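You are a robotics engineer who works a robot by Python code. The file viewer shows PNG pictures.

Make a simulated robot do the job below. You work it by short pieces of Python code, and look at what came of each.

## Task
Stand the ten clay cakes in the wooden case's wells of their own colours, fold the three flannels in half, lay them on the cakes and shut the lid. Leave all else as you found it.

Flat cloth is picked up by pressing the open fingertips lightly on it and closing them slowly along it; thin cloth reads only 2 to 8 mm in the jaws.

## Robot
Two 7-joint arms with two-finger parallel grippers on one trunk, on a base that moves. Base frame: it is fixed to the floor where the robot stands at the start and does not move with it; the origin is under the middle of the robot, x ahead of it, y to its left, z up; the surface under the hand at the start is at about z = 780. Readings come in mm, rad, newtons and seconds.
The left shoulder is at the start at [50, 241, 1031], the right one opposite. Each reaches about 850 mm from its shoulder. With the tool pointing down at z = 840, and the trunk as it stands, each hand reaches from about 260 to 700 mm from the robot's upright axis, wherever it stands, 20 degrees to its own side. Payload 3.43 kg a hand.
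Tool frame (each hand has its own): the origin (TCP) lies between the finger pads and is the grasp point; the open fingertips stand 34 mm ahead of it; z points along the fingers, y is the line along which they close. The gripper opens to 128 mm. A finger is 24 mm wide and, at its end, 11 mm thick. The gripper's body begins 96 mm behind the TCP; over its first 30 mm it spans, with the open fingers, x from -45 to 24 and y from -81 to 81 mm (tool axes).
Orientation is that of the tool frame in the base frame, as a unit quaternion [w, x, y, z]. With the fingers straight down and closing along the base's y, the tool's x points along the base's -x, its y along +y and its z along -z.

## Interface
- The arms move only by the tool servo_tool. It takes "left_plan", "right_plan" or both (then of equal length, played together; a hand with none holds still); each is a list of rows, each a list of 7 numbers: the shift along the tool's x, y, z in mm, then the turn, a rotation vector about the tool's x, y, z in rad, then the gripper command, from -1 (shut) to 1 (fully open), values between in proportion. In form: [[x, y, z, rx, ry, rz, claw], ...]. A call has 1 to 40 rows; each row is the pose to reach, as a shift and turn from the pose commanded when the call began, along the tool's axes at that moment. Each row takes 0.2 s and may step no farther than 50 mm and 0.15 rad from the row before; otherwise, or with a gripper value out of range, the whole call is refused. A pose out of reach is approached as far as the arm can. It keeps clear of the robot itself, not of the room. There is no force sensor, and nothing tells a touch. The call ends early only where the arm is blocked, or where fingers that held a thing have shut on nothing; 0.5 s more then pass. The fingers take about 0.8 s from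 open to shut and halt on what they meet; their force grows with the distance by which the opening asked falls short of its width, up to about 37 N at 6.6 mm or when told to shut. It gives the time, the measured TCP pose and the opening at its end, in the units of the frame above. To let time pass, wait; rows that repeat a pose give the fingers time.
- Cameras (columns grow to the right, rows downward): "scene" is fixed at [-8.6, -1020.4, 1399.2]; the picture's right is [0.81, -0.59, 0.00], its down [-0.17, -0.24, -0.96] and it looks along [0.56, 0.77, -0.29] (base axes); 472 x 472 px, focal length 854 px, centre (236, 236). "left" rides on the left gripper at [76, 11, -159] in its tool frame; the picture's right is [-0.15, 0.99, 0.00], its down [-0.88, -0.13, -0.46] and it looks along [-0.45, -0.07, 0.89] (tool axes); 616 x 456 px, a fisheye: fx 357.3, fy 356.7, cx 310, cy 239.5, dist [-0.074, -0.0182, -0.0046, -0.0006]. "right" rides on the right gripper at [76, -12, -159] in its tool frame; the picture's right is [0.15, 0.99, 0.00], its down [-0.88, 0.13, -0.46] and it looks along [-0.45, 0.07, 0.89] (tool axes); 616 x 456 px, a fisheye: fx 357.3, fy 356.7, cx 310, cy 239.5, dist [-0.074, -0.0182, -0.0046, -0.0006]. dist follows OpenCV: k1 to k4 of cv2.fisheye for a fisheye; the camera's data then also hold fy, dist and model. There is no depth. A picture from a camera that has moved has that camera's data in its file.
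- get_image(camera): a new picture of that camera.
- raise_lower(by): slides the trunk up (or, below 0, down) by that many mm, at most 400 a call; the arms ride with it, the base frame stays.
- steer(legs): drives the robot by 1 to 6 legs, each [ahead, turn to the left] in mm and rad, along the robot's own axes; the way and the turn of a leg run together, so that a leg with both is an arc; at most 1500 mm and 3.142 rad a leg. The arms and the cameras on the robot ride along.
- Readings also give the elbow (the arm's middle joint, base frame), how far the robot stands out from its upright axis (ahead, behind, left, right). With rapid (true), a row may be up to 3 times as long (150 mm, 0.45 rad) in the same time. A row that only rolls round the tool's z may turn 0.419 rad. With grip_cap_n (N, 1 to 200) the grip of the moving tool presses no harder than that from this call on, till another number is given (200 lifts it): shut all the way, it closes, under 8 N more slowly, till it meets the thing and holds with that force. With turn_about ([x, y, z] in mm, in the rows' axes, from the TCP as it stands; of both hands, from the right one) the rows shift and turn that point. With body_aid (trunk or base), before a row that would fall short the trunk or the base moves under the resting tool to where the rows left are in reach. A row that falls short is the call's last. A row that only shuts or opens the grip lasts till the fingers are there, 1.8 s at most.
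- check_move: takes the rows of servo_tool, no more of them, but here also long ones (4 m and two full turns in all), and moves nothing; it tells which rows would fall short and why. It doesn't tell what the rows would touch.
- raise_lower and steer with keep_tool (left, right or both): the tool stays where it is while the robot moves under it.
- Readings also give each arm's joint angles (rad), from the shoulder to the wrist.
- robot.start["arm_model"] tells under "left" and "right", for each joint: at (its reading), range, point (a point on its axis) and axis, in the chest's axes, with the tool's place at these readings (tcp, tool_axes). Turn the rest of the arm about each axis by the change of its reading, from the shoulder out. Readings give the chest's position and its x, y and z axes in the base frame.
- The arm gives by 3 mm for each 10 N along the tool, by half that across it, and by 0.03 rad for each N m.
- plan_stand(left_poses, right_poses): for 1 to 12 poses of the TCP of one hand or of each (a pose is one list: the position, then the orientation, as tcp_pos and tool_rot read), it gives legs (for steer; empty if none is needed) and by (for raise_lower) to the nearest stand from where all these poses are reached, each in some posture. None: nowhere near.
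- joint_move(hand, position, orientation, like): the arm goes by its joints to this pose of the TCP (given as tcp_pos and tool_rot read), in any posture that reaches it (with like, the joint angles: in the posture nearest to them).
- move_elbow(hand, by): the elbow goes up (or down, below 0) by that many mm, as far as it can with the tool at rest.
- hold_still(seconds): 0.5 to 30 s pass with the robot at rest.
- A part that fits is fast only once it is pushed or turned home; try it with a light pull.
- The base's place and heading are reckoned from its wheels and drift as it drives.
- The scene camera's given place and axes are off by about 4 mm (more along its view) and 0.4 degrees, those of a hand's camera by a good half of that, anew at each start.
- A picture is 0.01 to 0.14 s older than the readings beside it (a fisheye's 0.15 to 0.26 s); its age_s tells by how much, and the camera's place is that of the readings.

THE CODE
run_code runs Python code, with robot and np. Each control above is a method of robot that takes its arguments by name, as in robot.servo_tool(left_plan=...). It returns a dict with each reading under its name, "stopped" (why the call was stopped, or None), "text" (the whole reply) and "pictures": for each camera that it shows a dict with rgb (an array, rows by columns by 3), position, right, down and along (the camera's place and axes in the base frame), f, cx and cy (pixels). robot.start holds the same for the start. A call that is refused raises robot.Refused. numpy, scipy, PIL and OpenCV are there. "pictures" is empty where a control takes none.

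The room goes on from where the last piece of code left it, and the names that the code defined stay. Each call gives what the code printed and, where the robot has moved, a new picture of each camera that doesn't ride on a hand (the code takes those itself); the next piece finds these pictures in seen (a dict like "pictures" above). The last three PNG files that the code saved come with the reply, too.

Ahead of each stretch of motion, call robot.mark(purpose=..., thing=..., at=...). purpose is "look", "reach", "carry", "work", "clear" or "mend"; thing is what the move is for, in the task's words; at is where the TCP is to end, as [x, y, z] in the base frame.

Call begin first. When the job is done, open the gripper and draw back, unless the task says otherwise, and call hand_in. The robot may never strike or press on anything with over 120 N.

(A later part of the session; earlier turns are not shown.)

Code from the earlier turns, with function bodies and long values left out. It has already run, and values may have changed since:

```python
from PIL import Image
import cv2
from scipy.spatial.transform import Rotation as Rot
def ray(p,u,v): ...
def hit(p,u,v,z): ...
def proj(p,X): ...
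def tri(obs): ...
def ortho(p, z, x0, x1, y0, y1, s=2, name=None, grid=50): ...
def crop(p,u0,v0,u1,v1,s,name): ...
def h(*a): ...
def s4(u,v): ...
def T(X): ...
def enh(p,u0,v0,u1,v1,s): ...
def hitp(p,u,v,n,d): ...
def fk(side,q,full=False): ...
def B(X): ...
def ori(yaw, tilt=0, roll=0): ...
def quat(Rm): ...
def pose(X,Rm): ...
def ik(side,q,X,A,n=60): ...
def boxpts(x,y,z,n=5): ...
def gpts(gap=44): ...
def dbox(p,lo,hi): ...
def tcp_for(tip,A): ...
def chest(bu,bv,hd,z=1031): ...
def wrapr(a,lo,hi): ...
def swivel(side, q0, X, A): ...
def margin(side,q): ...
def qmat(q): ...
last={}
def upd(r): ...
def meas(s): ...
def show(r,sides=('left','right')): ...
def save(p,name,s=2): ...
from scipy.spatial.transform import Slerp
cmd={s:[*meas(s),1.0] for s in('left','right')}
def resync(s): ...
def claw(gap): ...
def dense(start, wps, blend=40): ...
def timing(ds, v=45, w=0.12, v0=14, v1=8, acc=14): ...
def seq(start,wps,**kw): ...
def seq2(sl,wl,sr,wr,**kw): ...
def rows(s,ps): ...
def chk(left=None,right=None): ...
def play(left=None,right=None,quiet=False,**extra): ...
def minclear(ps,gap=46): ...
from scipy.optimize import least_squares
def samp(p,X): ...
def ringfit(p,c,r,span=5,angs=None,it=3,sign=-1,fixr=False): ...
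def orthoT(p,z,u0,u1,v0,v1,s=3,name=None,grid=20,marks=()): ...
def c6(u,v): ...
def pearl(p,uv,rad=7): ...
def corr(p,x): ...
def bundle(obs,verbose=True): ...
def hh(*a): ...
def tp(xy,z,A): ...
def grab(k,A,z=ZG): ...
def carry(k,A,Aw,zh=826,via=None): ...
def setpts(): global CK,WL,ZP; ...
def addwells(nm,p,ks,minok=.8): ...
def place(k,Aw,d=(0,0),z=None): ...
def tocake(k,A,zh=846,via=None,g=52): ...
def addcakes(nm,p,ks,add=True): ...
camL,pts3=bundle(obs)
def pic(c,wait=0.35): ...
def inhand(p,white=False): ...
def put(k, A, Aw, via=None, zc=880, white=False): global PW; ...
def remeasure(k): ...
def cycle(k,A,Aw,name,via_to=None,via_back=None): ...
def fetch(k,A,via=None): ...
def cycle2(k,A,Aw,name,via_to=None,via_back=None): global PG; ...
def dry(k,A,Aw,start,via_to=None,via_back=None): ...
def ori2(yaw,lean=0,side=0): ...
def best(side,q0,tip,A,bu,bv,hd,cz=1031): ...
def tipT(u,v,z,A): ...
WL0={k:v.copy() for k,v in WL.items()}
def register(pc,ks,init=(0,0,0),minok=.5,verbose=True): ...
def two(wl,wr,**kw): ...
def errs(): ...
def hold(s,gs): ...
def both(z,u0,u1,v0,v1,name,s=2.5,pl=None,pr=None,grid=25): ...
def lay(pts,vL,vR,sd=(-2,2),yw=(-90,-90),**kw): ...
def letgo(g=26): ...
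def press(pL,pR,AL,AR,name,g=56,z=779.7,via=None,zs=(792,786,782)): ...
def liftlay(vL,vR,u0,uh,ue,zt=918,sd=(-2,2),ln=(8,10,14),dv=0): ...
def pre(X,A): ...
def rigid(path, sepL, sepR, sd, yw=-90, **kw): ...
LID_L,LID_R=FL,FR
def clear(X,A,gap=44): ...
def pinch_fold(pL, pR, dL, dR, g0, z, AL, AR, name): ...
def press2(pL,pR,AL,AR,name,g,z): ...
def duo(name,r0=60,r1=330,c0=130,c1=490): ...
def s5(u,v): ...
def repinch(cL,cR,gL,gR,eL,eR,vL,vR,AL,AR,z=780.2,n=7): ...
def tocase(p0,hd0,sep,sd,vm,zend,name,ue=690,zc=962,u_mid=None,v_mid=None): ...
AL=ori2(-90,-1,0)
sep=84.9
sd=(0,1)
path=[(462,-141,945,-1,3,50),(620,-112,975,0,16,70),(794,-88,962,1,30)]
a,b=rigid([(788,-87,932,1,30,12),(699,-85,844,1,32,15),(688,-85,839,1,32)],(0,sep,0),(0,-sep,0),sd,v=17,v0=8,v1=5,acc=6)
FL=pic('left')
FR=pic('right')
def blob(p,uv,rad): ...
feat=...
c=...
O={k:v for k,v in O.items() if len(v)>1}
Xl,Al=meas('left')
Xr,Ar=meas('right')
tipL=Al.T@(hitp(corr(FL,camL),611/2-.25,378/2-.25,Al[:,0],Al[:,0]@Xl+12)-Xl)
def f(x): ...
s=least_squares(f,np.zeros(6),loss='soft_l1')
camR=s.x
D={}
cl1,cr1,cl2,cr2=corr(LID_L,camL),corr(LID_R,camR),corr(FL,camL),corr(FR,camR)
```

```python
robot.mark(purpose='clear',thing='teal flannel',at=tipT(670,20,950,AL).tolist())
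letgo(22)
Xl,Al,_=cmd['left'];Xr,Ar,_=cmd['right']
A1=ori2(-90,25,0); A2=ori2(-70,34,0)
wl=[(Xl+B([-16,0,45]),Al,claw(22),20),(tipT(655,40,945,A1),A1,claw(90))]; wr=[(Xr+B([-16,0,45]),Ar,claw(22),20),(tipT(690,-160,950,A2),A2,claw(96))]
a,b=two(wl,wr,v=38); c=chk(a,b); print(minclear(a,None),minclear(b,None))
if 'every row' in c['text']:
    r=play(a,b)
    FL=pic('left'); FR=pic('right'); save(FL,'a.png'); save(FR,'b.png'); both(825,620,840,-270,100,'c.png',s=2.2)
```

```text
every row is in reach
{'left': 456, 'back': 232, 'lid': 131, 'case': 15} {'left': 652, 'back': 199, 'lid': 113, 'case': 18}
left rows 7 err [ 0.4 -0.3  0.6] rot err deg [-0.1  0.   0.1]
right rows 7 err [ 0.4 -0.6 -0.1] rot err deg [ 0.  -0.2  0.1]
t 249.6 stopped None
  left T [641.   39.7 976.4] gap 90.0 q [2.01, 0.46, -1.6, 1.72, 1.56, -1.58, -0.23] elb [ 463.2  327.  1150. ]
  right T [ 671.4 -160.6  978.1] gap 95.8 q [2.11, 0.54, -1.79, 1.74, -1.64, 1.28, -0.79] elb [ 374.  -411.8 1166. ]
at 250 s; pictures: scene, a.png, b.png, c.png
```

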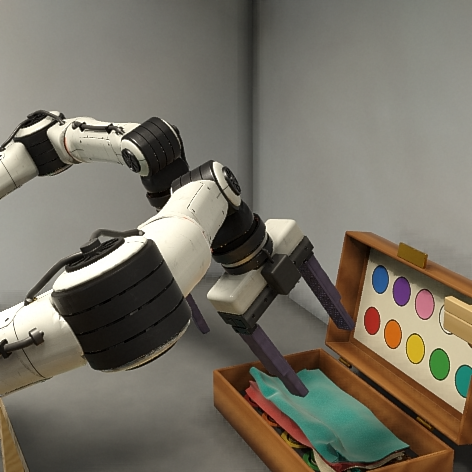

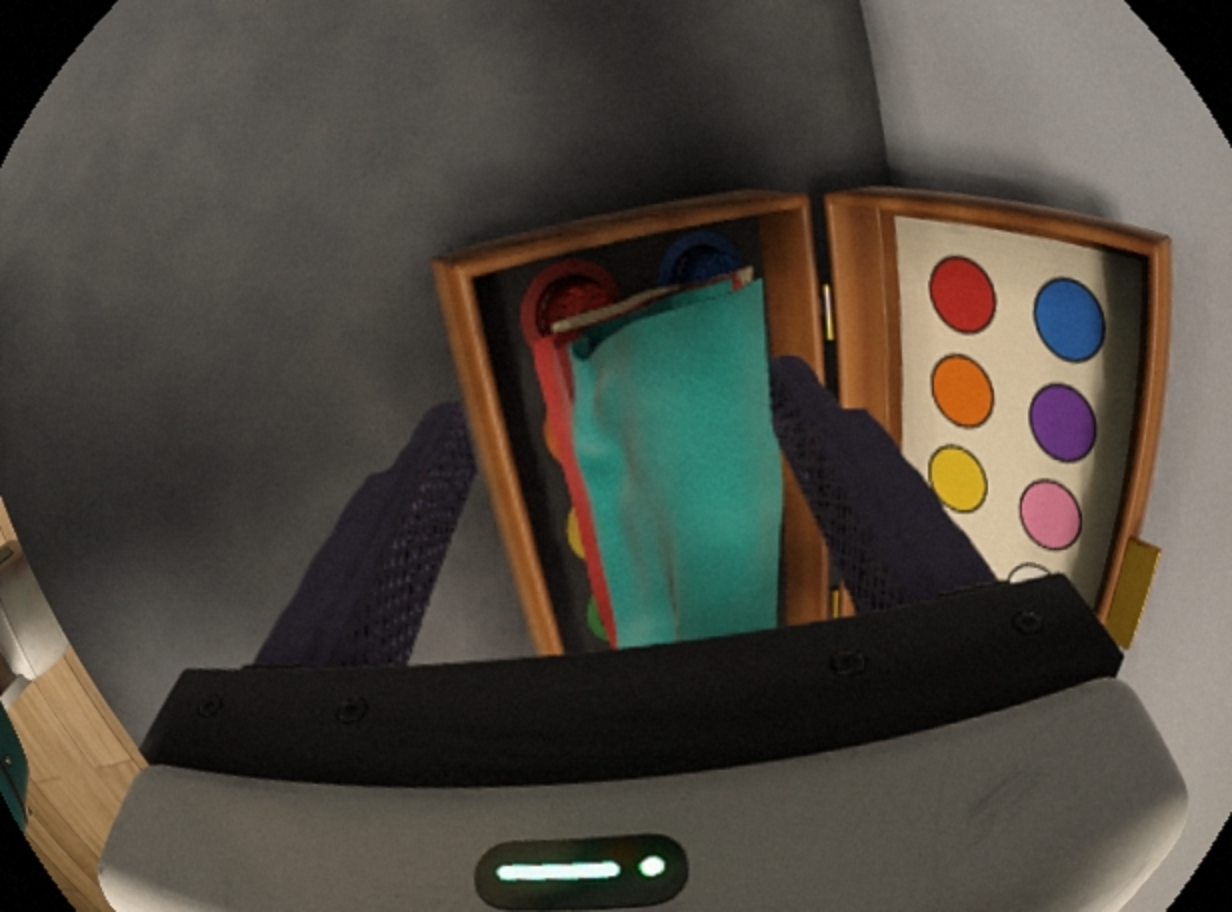

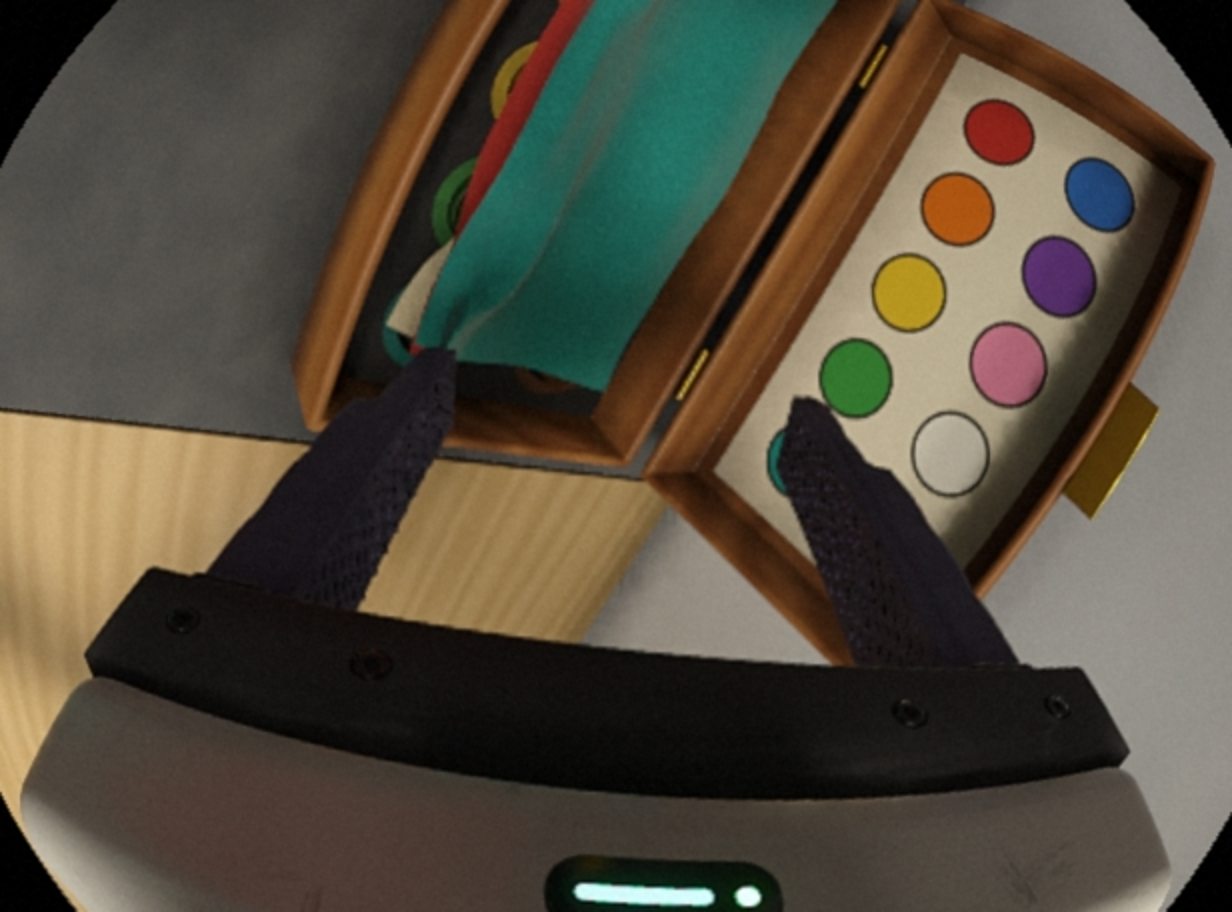

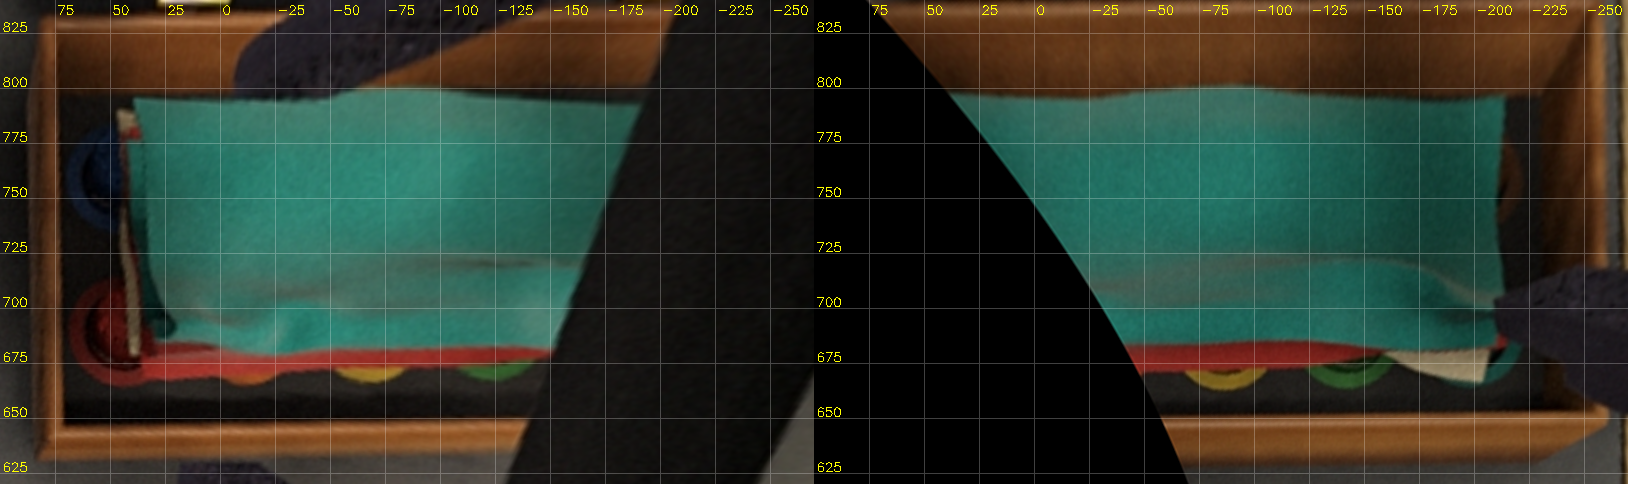

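```python
cl3,cr3=corr(FL,camL),corr(FR,camR)
for n,o in {'tab L top':hh((cl1,1056,551),(cr1,1085,199),(cl3,1162,549),(cr3,1159,408)),'tab L base':hh((cl1,1007,541),(cr1,1034,194),(cl3,1134,537),(cr3,1131,384)),'tab R top':hh((cr1,1078,374),(cl3,1130,650),(cr3,1092,519)),'tab R base':hh((cr1,1024,362),(cr3,1062,492)),
  'hinge L':hh((cl1,644,333),(cl2,902,280),(cl3,828,311),(cr3,873,66)),'hinge R':hh((cr2,890,424),(cr3,693,375))}.items():
    X,res=tri(o); print(n,T(X),res)
H=B([828.4,-85,837.7]); Rcase=Rot.from_euler('z',np.radians(1)).as_matrix()
def lidpose(ang,lean,rad=206,nor=6.8,over=5):
    a_=np.radians(ang); P=H+Rcase@B([-rad*np.cos(a_)+nor*np.sin(a_),0,rad*np.sin(a_)+nor*np.cos(a_)])
    A=ori(1,lean); return tcp_for(P+over*A[:,2],A),A
Xg,Ag=lidpose(100,50); Xp=Xg-45*Ag[:,2]; print(T(Xg),T(Xp))
Ap=ori2(-90,10,0)
a,b=two([(tipT(590,120,960,Ap),Ap,claw(90),60),(tipT(520,230,965,Ap),Ap,claw(90))],[(B([745,-115,1065]),Slerp([0,1],Rot.from_matrix([cmd['right'][1],Ag]))(.62).as_matrix(),claw(96),60),(Xp,Ag,claw(96))],v=40)
c=chk(a,b); print(len(a),minclear(a,None),minclear(b,None))
qR=last['right_joint angles']
for ang in(100,75,50,25,0):
    X,A=lidpose(ang,65-15*ang/100); print(ang,T(X),best('right',qR,T(X+34*A[:,2]),A,121,-3,-5.4))
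```

```text
tab L top [ 869.3  -52.  1045.4] [1.4 0.1 0.6 1.2]
tab L base [ 865.   -52.4 1027.1] [2.3 1.6 1.9 2.4]
tab R top [ 869.  -112.2 1046.7] [0.2 0.5 0.7]
tab R base [ 858.9 -112.6 1029.6] [0. 0.]
hinge L [827.5  16.8 839.8] [1.  1.6 1.  2.1]
hinge R [ 850.5 -191.9  824.8] [0.8 0.8]
[ 848.6  -84.6 1058. ] [ 814.2  -85.2 1087. ]
every row is in reach
14 {'left': 266, 'back': 236, 'lid': 147, 'case': 94} {'left': 601, 'back': 89, 'lid': 29, 'case': 85}
100 [ 848.6  -84.6 1058. ] 0.45 [1.9, 0.0, -1.6, 0.8, -1.9, 1.1, -2.4] elb [ 439. -269. 1138.]
75 [ 758.3  -86.2 1055.6] 0.70 [2.0, 0.3, -1.6, 1.5, -2.1, 1.3, -2.0] elb [ 420. -346. 1145.]
50 [ 676.8  -87.6 1015.5] 0.59 [2.0, 0.4, -1.7, 1.9, -2.2, 1.4, -1.6] elb [ 402. -382. 1150.]
25 [619.2 -88.7 944.9] 0.30 [2.2, 0.3, -2.1, 2.2, -2.3, 1.3, -1.1] elb [ 384. -354. 1203.]
0 [596.2 -89.1 856.8] 0.23 [2.1, 0.1, -2.3, 2.3, -2.6, 1.4, -0.7] elb [ 417. -291. 1180.]
at 250 s; pictures: scene
```

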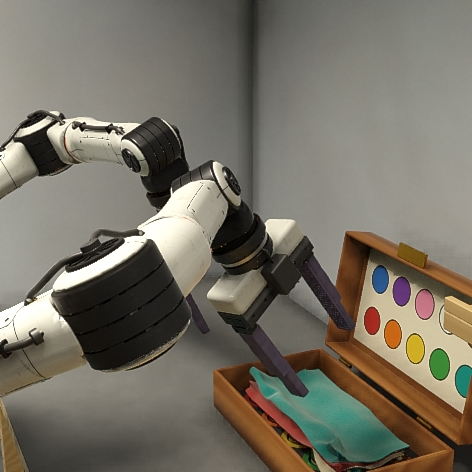

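```python
H=B([828.4,-82.5,838])
Xg,Ag=lidpose(100,50,rad=207); Xp=Xg-40*Ag[:,2]
a,b=two([(tipT(590,120,960,Ap),Ap,claw(90),60),(tipT(520,230,965,Ap),Ap,claw(90))],[(B([745,-115,1065]),Slerp([0,1],Rot.from_matrix([cmd['right'][1],Ag]))(.62).as_matrix(),claw(90),60),(Xp,Ag,claw(84))],v=40)
c=chk(a,b)
robot.mark(purpose='reach',thing='lid',at=Xg.tolist())
r=play(a,b)
FR=pic('right'); save(FR,'a.png'); FL=pic('left'); save(FL,'b.png')
cr=corr(FR,camR)
im=cv2.resize(FR['rgb'][110:290,190:440],None,fx=5,fy=5,interpolation=cv2.INTER_CUBIC)
for P_ in[(869.2,-52,1046),(869.8,-112.2,1046),(865.6,-52,1025.7),(866.3,-112.2,1025.7)]:
    uv=proj(cr,B(P_))[0]; cv2.circle(im,tuple(int(q) for q in (uv-[190,110]+.5)*5),4,(255,0,0),-1)
Image.fromarray(im).save('c.png')
```

```text
every row is in reach
left rows 14 err [ 0.6 -0.4 -0.1] rot err deg [-0.  -0.1 -0.2]
right rows 14 err [ 1.  -0.4 -0.4] rot err deg [-0.1  0.2  0.1]
t 252.9 stopped None
  left T [514.7 229.6 998.4] gap 90.0 q [2.09, 1.08, -1.44, 2.07, 1.92, -1.87, -0.42] elb [ 359.4  481.2 1113. ]
  right T [ 819.2  -83.1 1084.6] gap 84.0 q [2.08, 0.1, -1.76, 0.99, -1.71, 1.13, -2.27] elb [ 419.2 -283.  1177. ]
at 253 s; pictures: scene, a.png, b.png, c.png
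```

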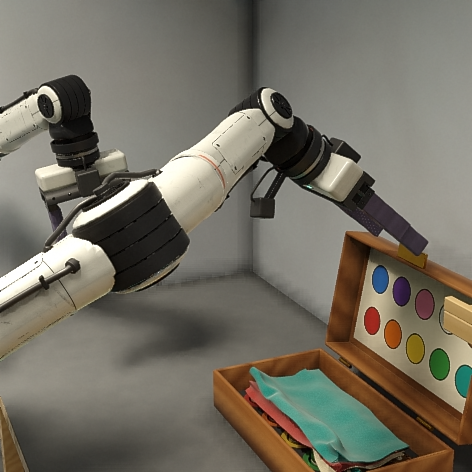

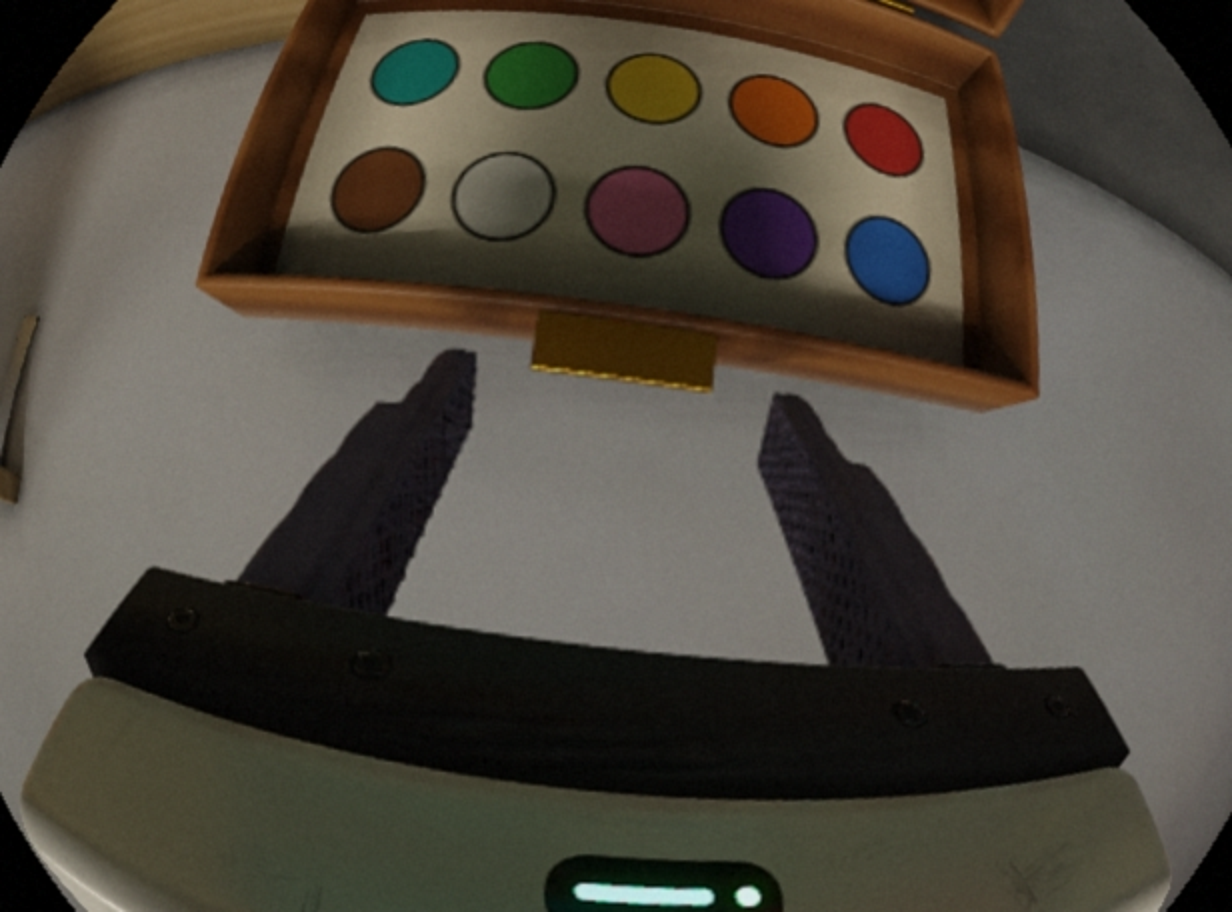

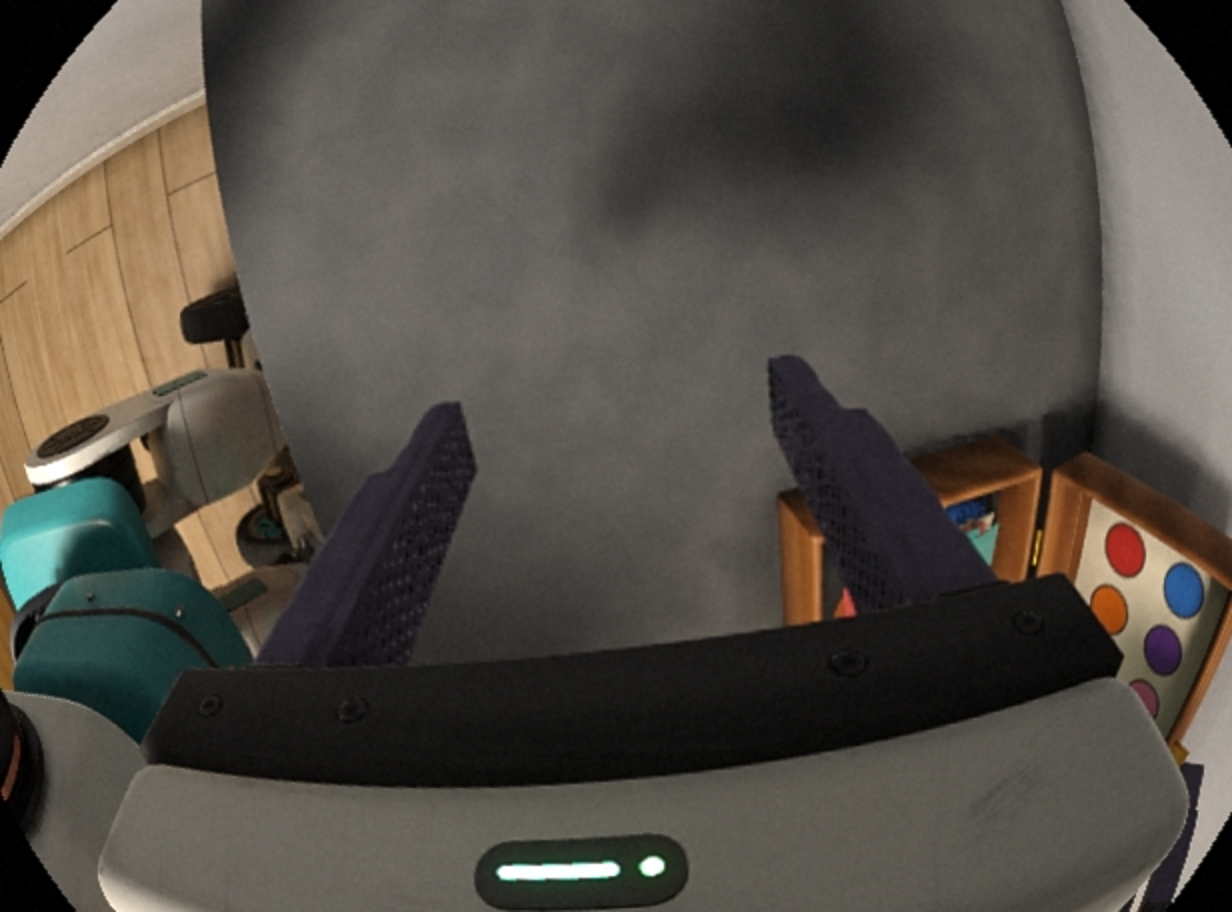

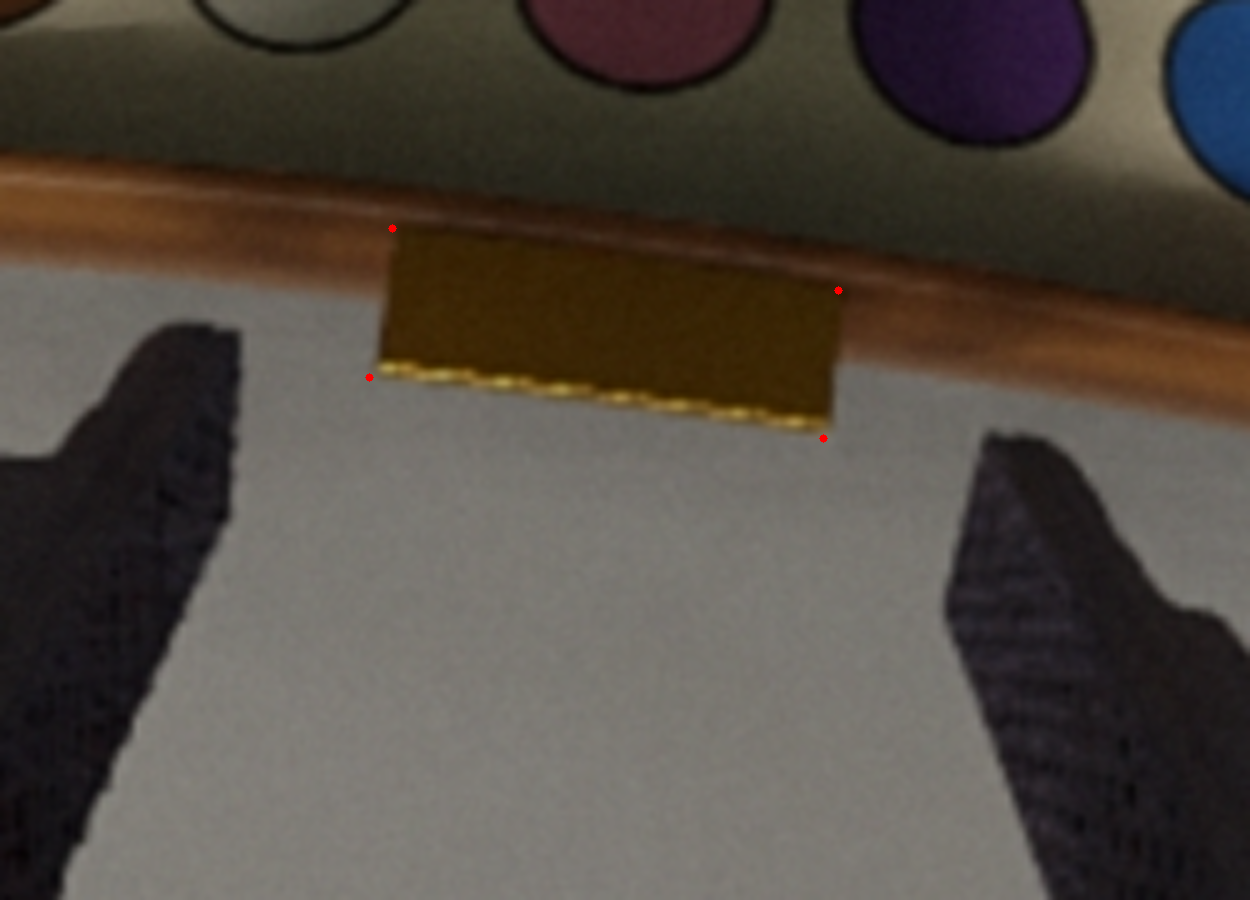

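```python
H=B([828.4,-81.5,838])
Xg,Ag=lidpose(100,50,rad=207,over=6)
ps=seq(cmd['right'],[(Xg,Ag,claw(76))],v=16,v1=4)+[(Xg,Ag,-1.)]
robot.mark(purpose='reach',thing='lid',at=Xg.tolist())
r=play(right=ps,grip_cap_n=15)
FR=pic('right'); crop(FR,190,110,440,290,5,'a.png'); Sx=pic('scene'); crop(Sx,340,190,472,320,6,'b.png')
```

```text
right rows 5 err [ 0.6 -1.5 -0.2] rot err deg [ 0.1  0.1 -0. ]
t 255.6 stopped None
  right T [ 850.1  -82.7 1058.5] gap 60.0 q [2.0, 0.02, -1.77, 0.82, -1.71, 1.06, -2.35] elb [ 432.8 -261.4 1155. ]
at 256 s; pictures: scene, a.png, b.png
```

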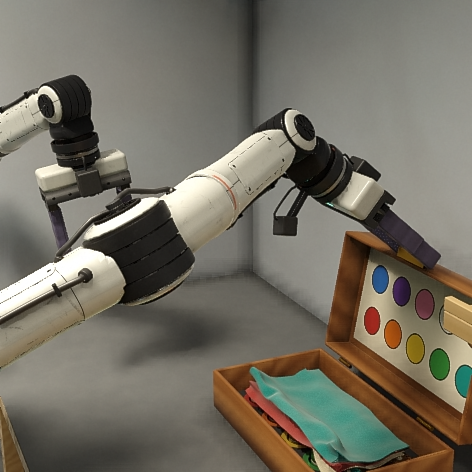

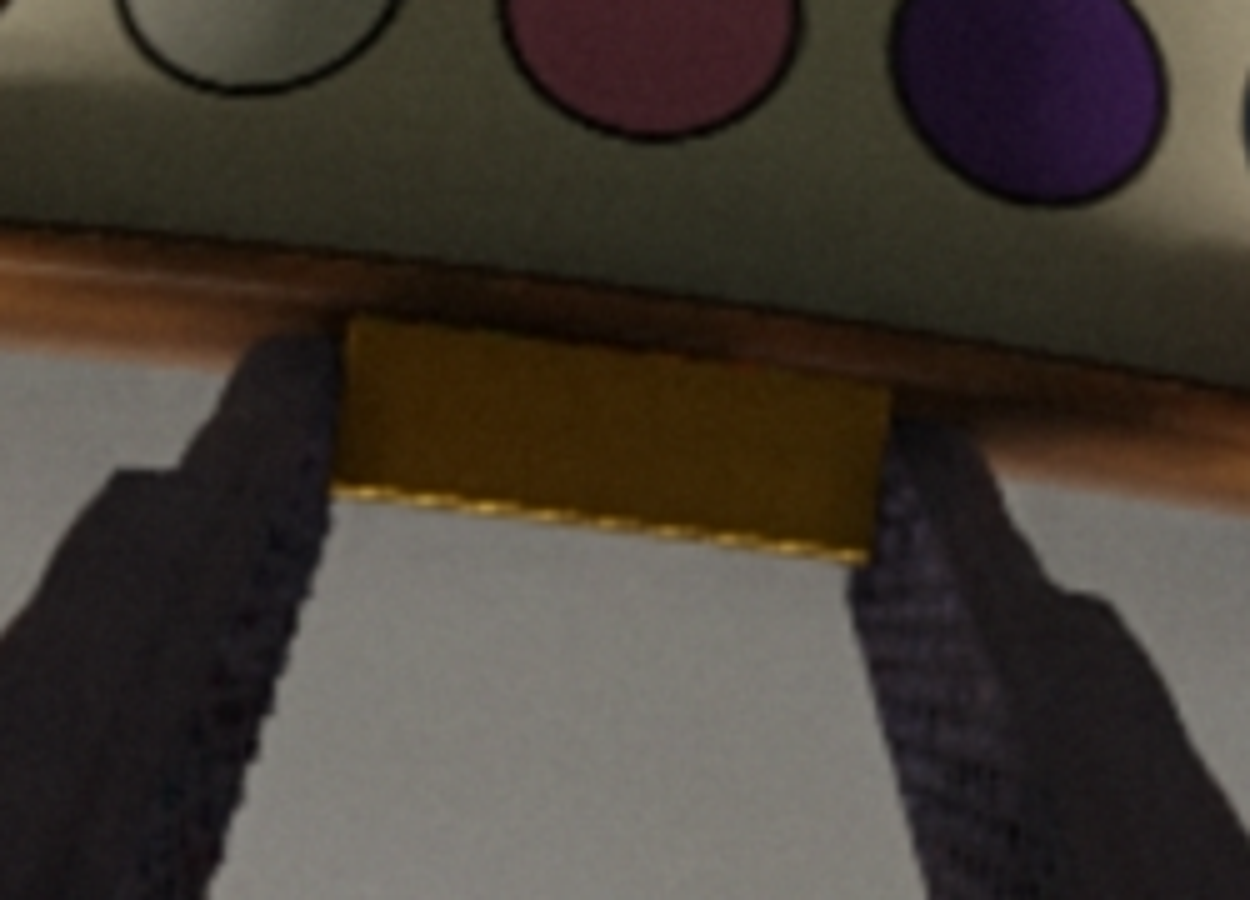

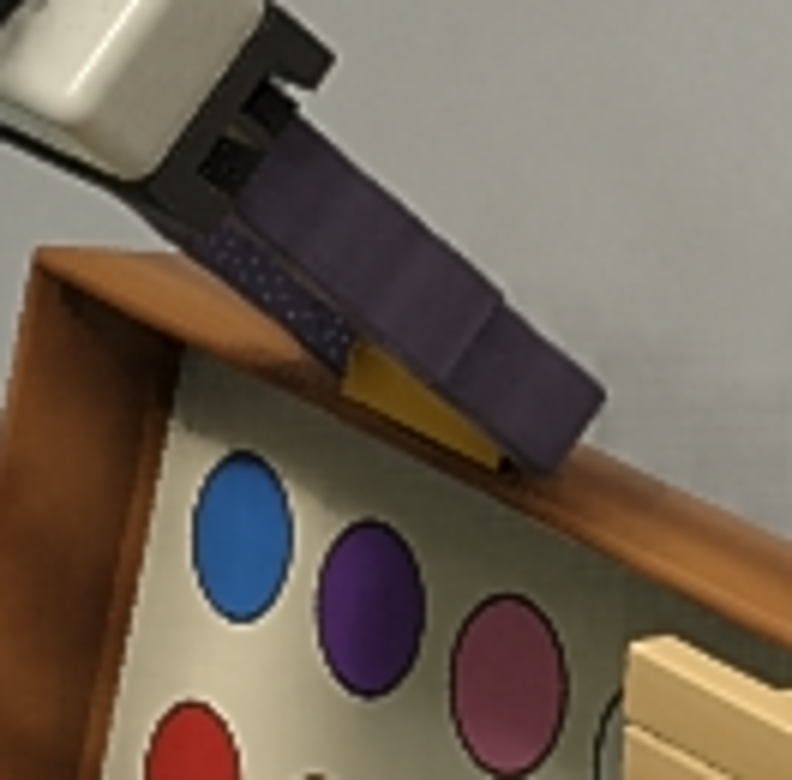

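```python
print(cmd['right'])
print(meas('right'))
p=pic('scene'); save(p,'a.png')
p=pic('right'); save(p,'b.png')
p=pic('left'); save(p,'c.png')
```

```text
[array([ 811.9, -263.1, 1058.7]), array([[-0.6,  0.2,  0.8],
       [ 0.1,  1. , -0.2],
       [-0.8,  0. , -0.6]]), -1.0]
(array([ 812.1, -264.7, 1058.5]), array([[-0.6,  0.2,  0.7],
       [ 0.1,  1. , -0.2],
       [-0.8,  0. , -0.6]]))
at 256 s; pictures: a.png, b.png, c.png
```

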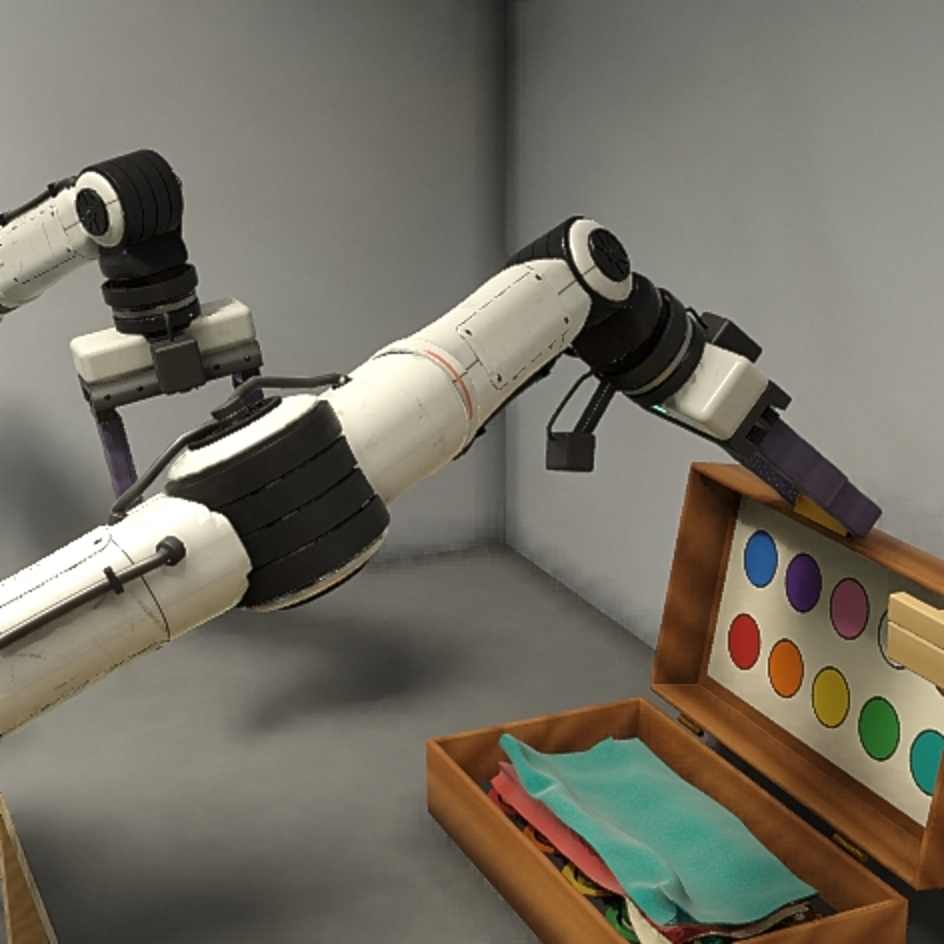

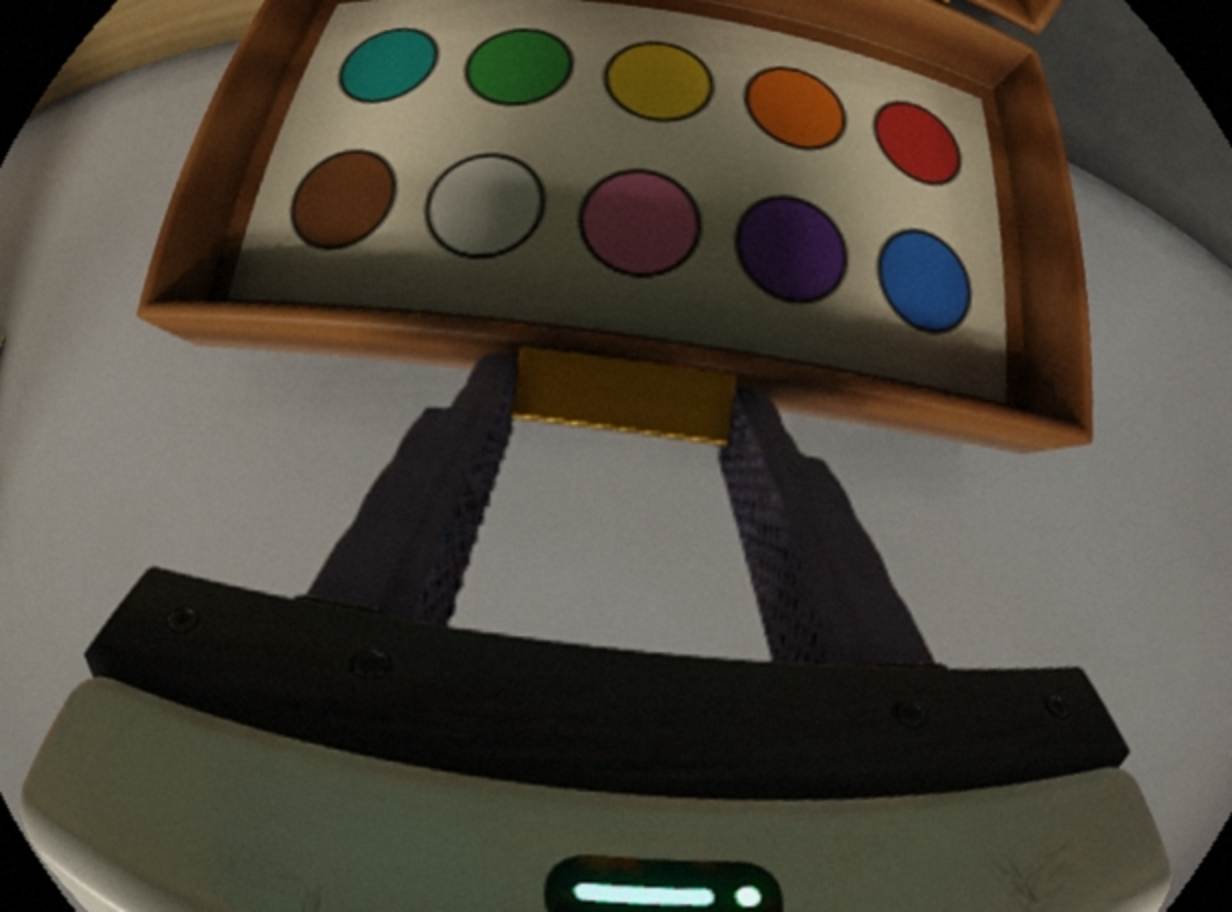

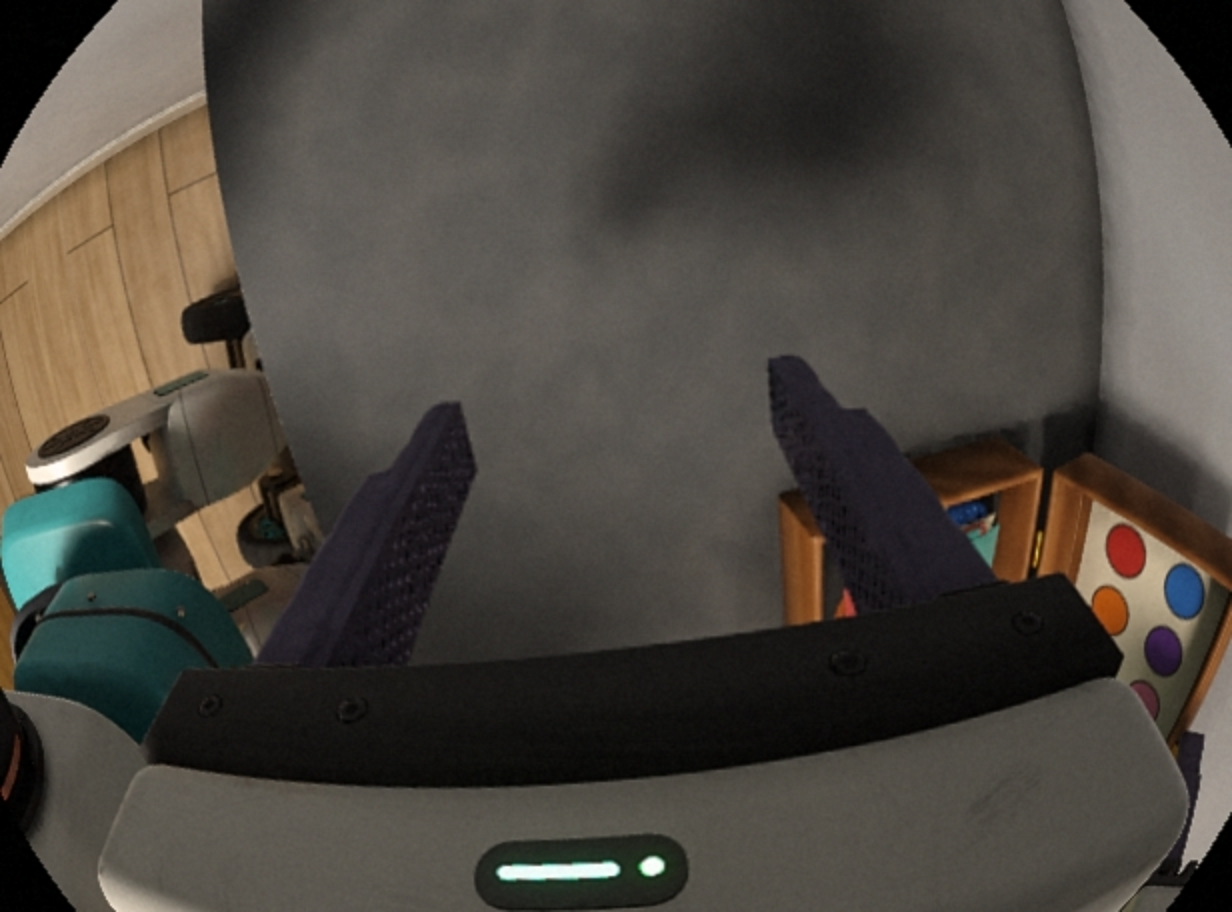

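```python
N=20
s_=np.linspace(0,1,N+1)[1:]
e_=0.5-0.5*np.cos(np.pi*s_)
e_=0.75*e_+0.25*s_
angs=100-(100-9)*e_
ps=[(*lidpose(a,50+5*(100-a)/100,rad=207,over=6),-1.) for a in angs]
print(np.round(angs,1))
r=chk(right=ps)
print(r.keys())
print(T(ps[-1][0]), T(lidpose(0,55,rad=207,over=6)[0]))
```

```text
[98.4 96.1 92.9 88.9 84.3 79.1 73.4 67.3 61.  54.5 48.  41.7 35.6 29.9 24.7 20.1 16.1 12.9 10.6  9. ]
every row is in reach
dict_keys(['stopped', 'text', 'every row is in reach', 'pictures'])
[602.2 -85.4 893.3] [598.5 -85.5 860.9]
at 256 s; pictures: scene
```

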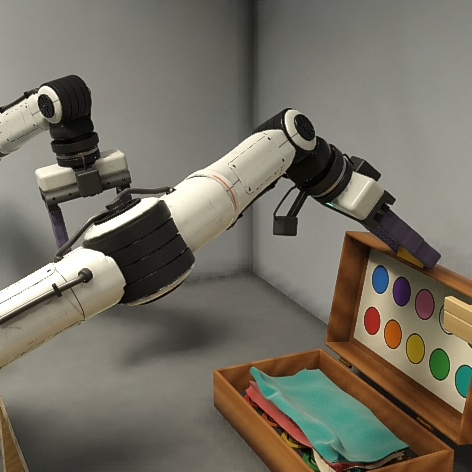

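```python
robot.mark(purpose='work',thing='lid',at=[float(x) for x in lidpose(0,55,rad=207,over=6)[0]])
r=play(right=ps)
p=pic('scene'); save(p,'a.png')
p=pic('right'); save(p,'b.png')
p=pic('left'); save(p,'c.png')
```

```text
right rows 20 err [ 2.8 -0.8  0.2] rot err deg [ 0.  -0.4 -0.4]
t 260.0 stopped None
  right T [605.  -86.3 893.5] gap 60.0 q [2.06, 0.34, -2.01, 2.22, -2.33, 1.34, -1.15] elb [ 407.2 -358.4 1162. ]
at 260 s; pictures: scene, a.png, b.png, c.png
```

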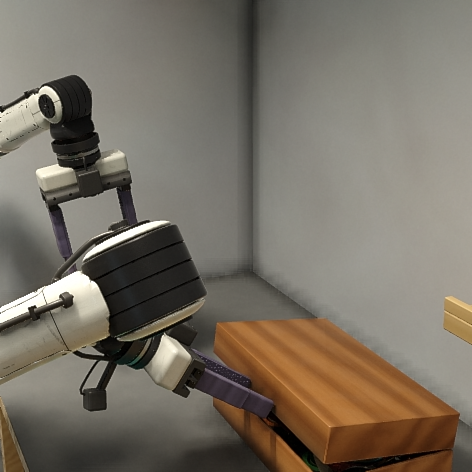

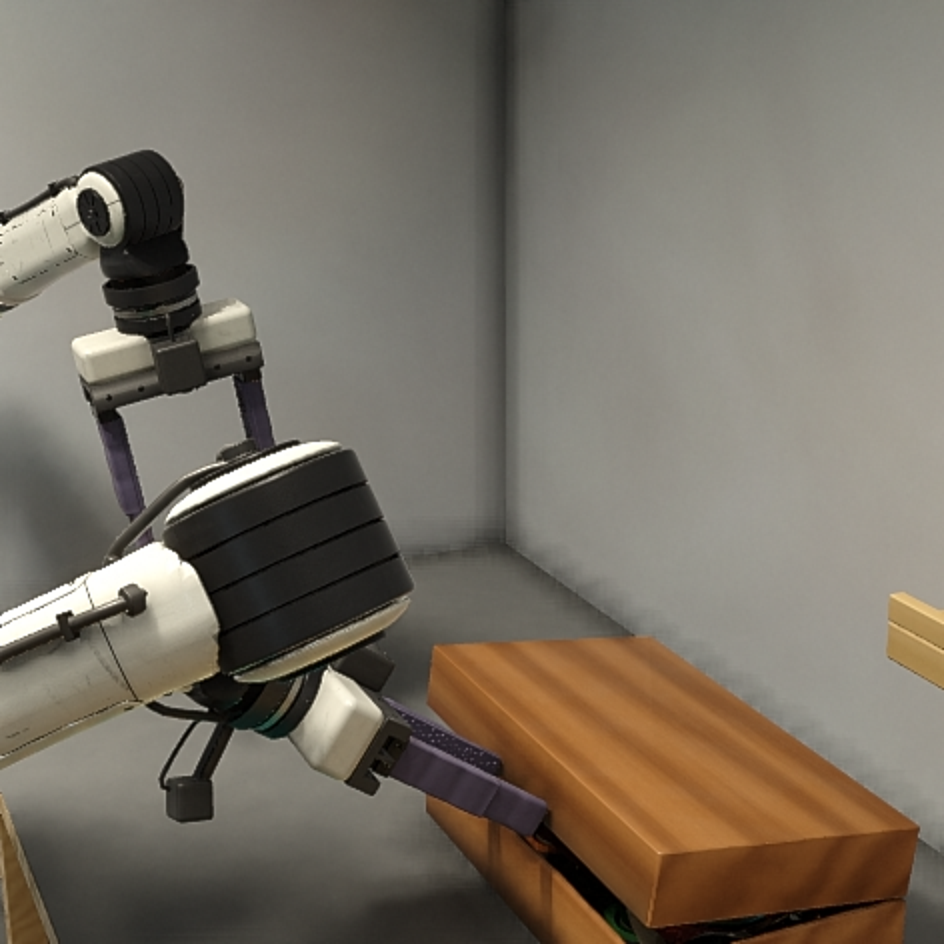

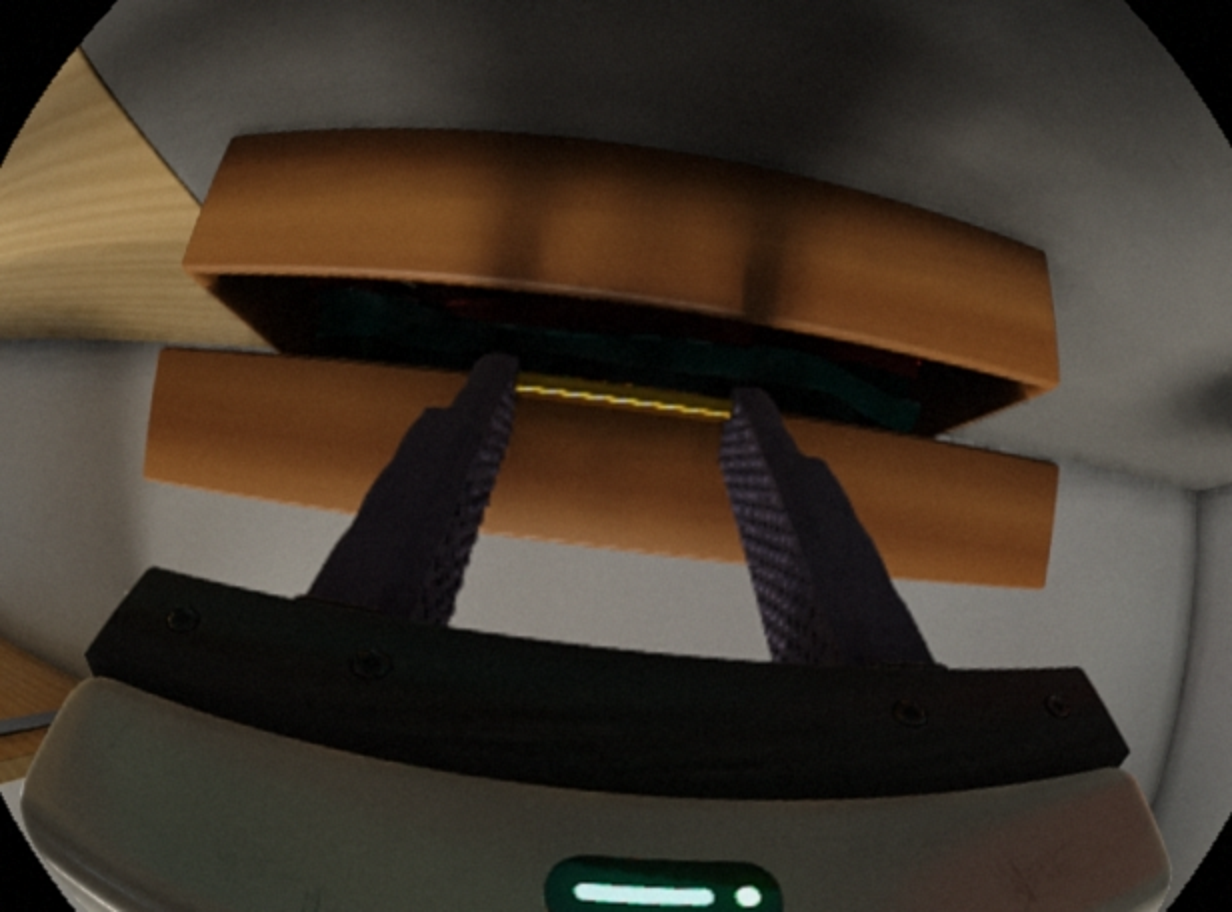

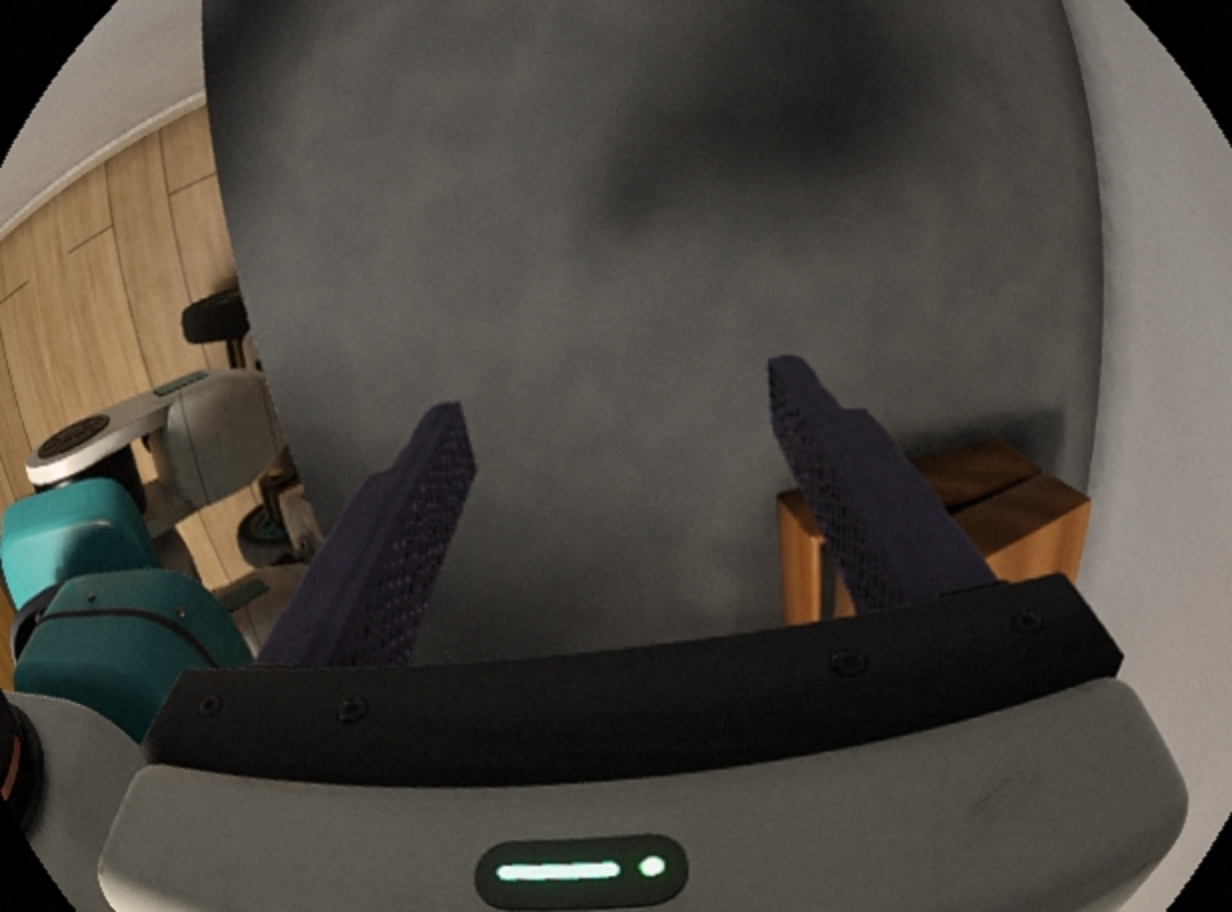

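```python
ps=[(*lidpose(a,54.55+0.45*(9-a)/9,rad=rd,over=6),-1.) for a,rd in [(7.6,206.4),(5.6,205.8),(3.6,205.4),(2.0,205.2),(0.8,205),(0.1,205),(-0.3,205)]]
rr=robot.check_move(right_plan=rows('right',ps)); print(rr['text'])
if 'every row is in reach' in rr['text']:
    r=play(right=ps)
    p=pic('scene'); save(p,'a.png')
    p=pic('right'); save(p,'b.png')
    p=pic('left'); save(p,'c.png')
```

```text
every row is in reach
right rows 7 err [ 1.3 -0.9  5.9] rot err deg [-0.1 -0.8 -0.3]
t 261.4 stopped None
  right T [601.8 -86.4 865.7] gap 60.0 q [1.99, 0.31, -2.06, 2.23, -2.44, 1.37, -1.08] elb [ 419.  -351.6 1143. ]
at 261 s; pictures: scene, a.png, b.png, c.png
```

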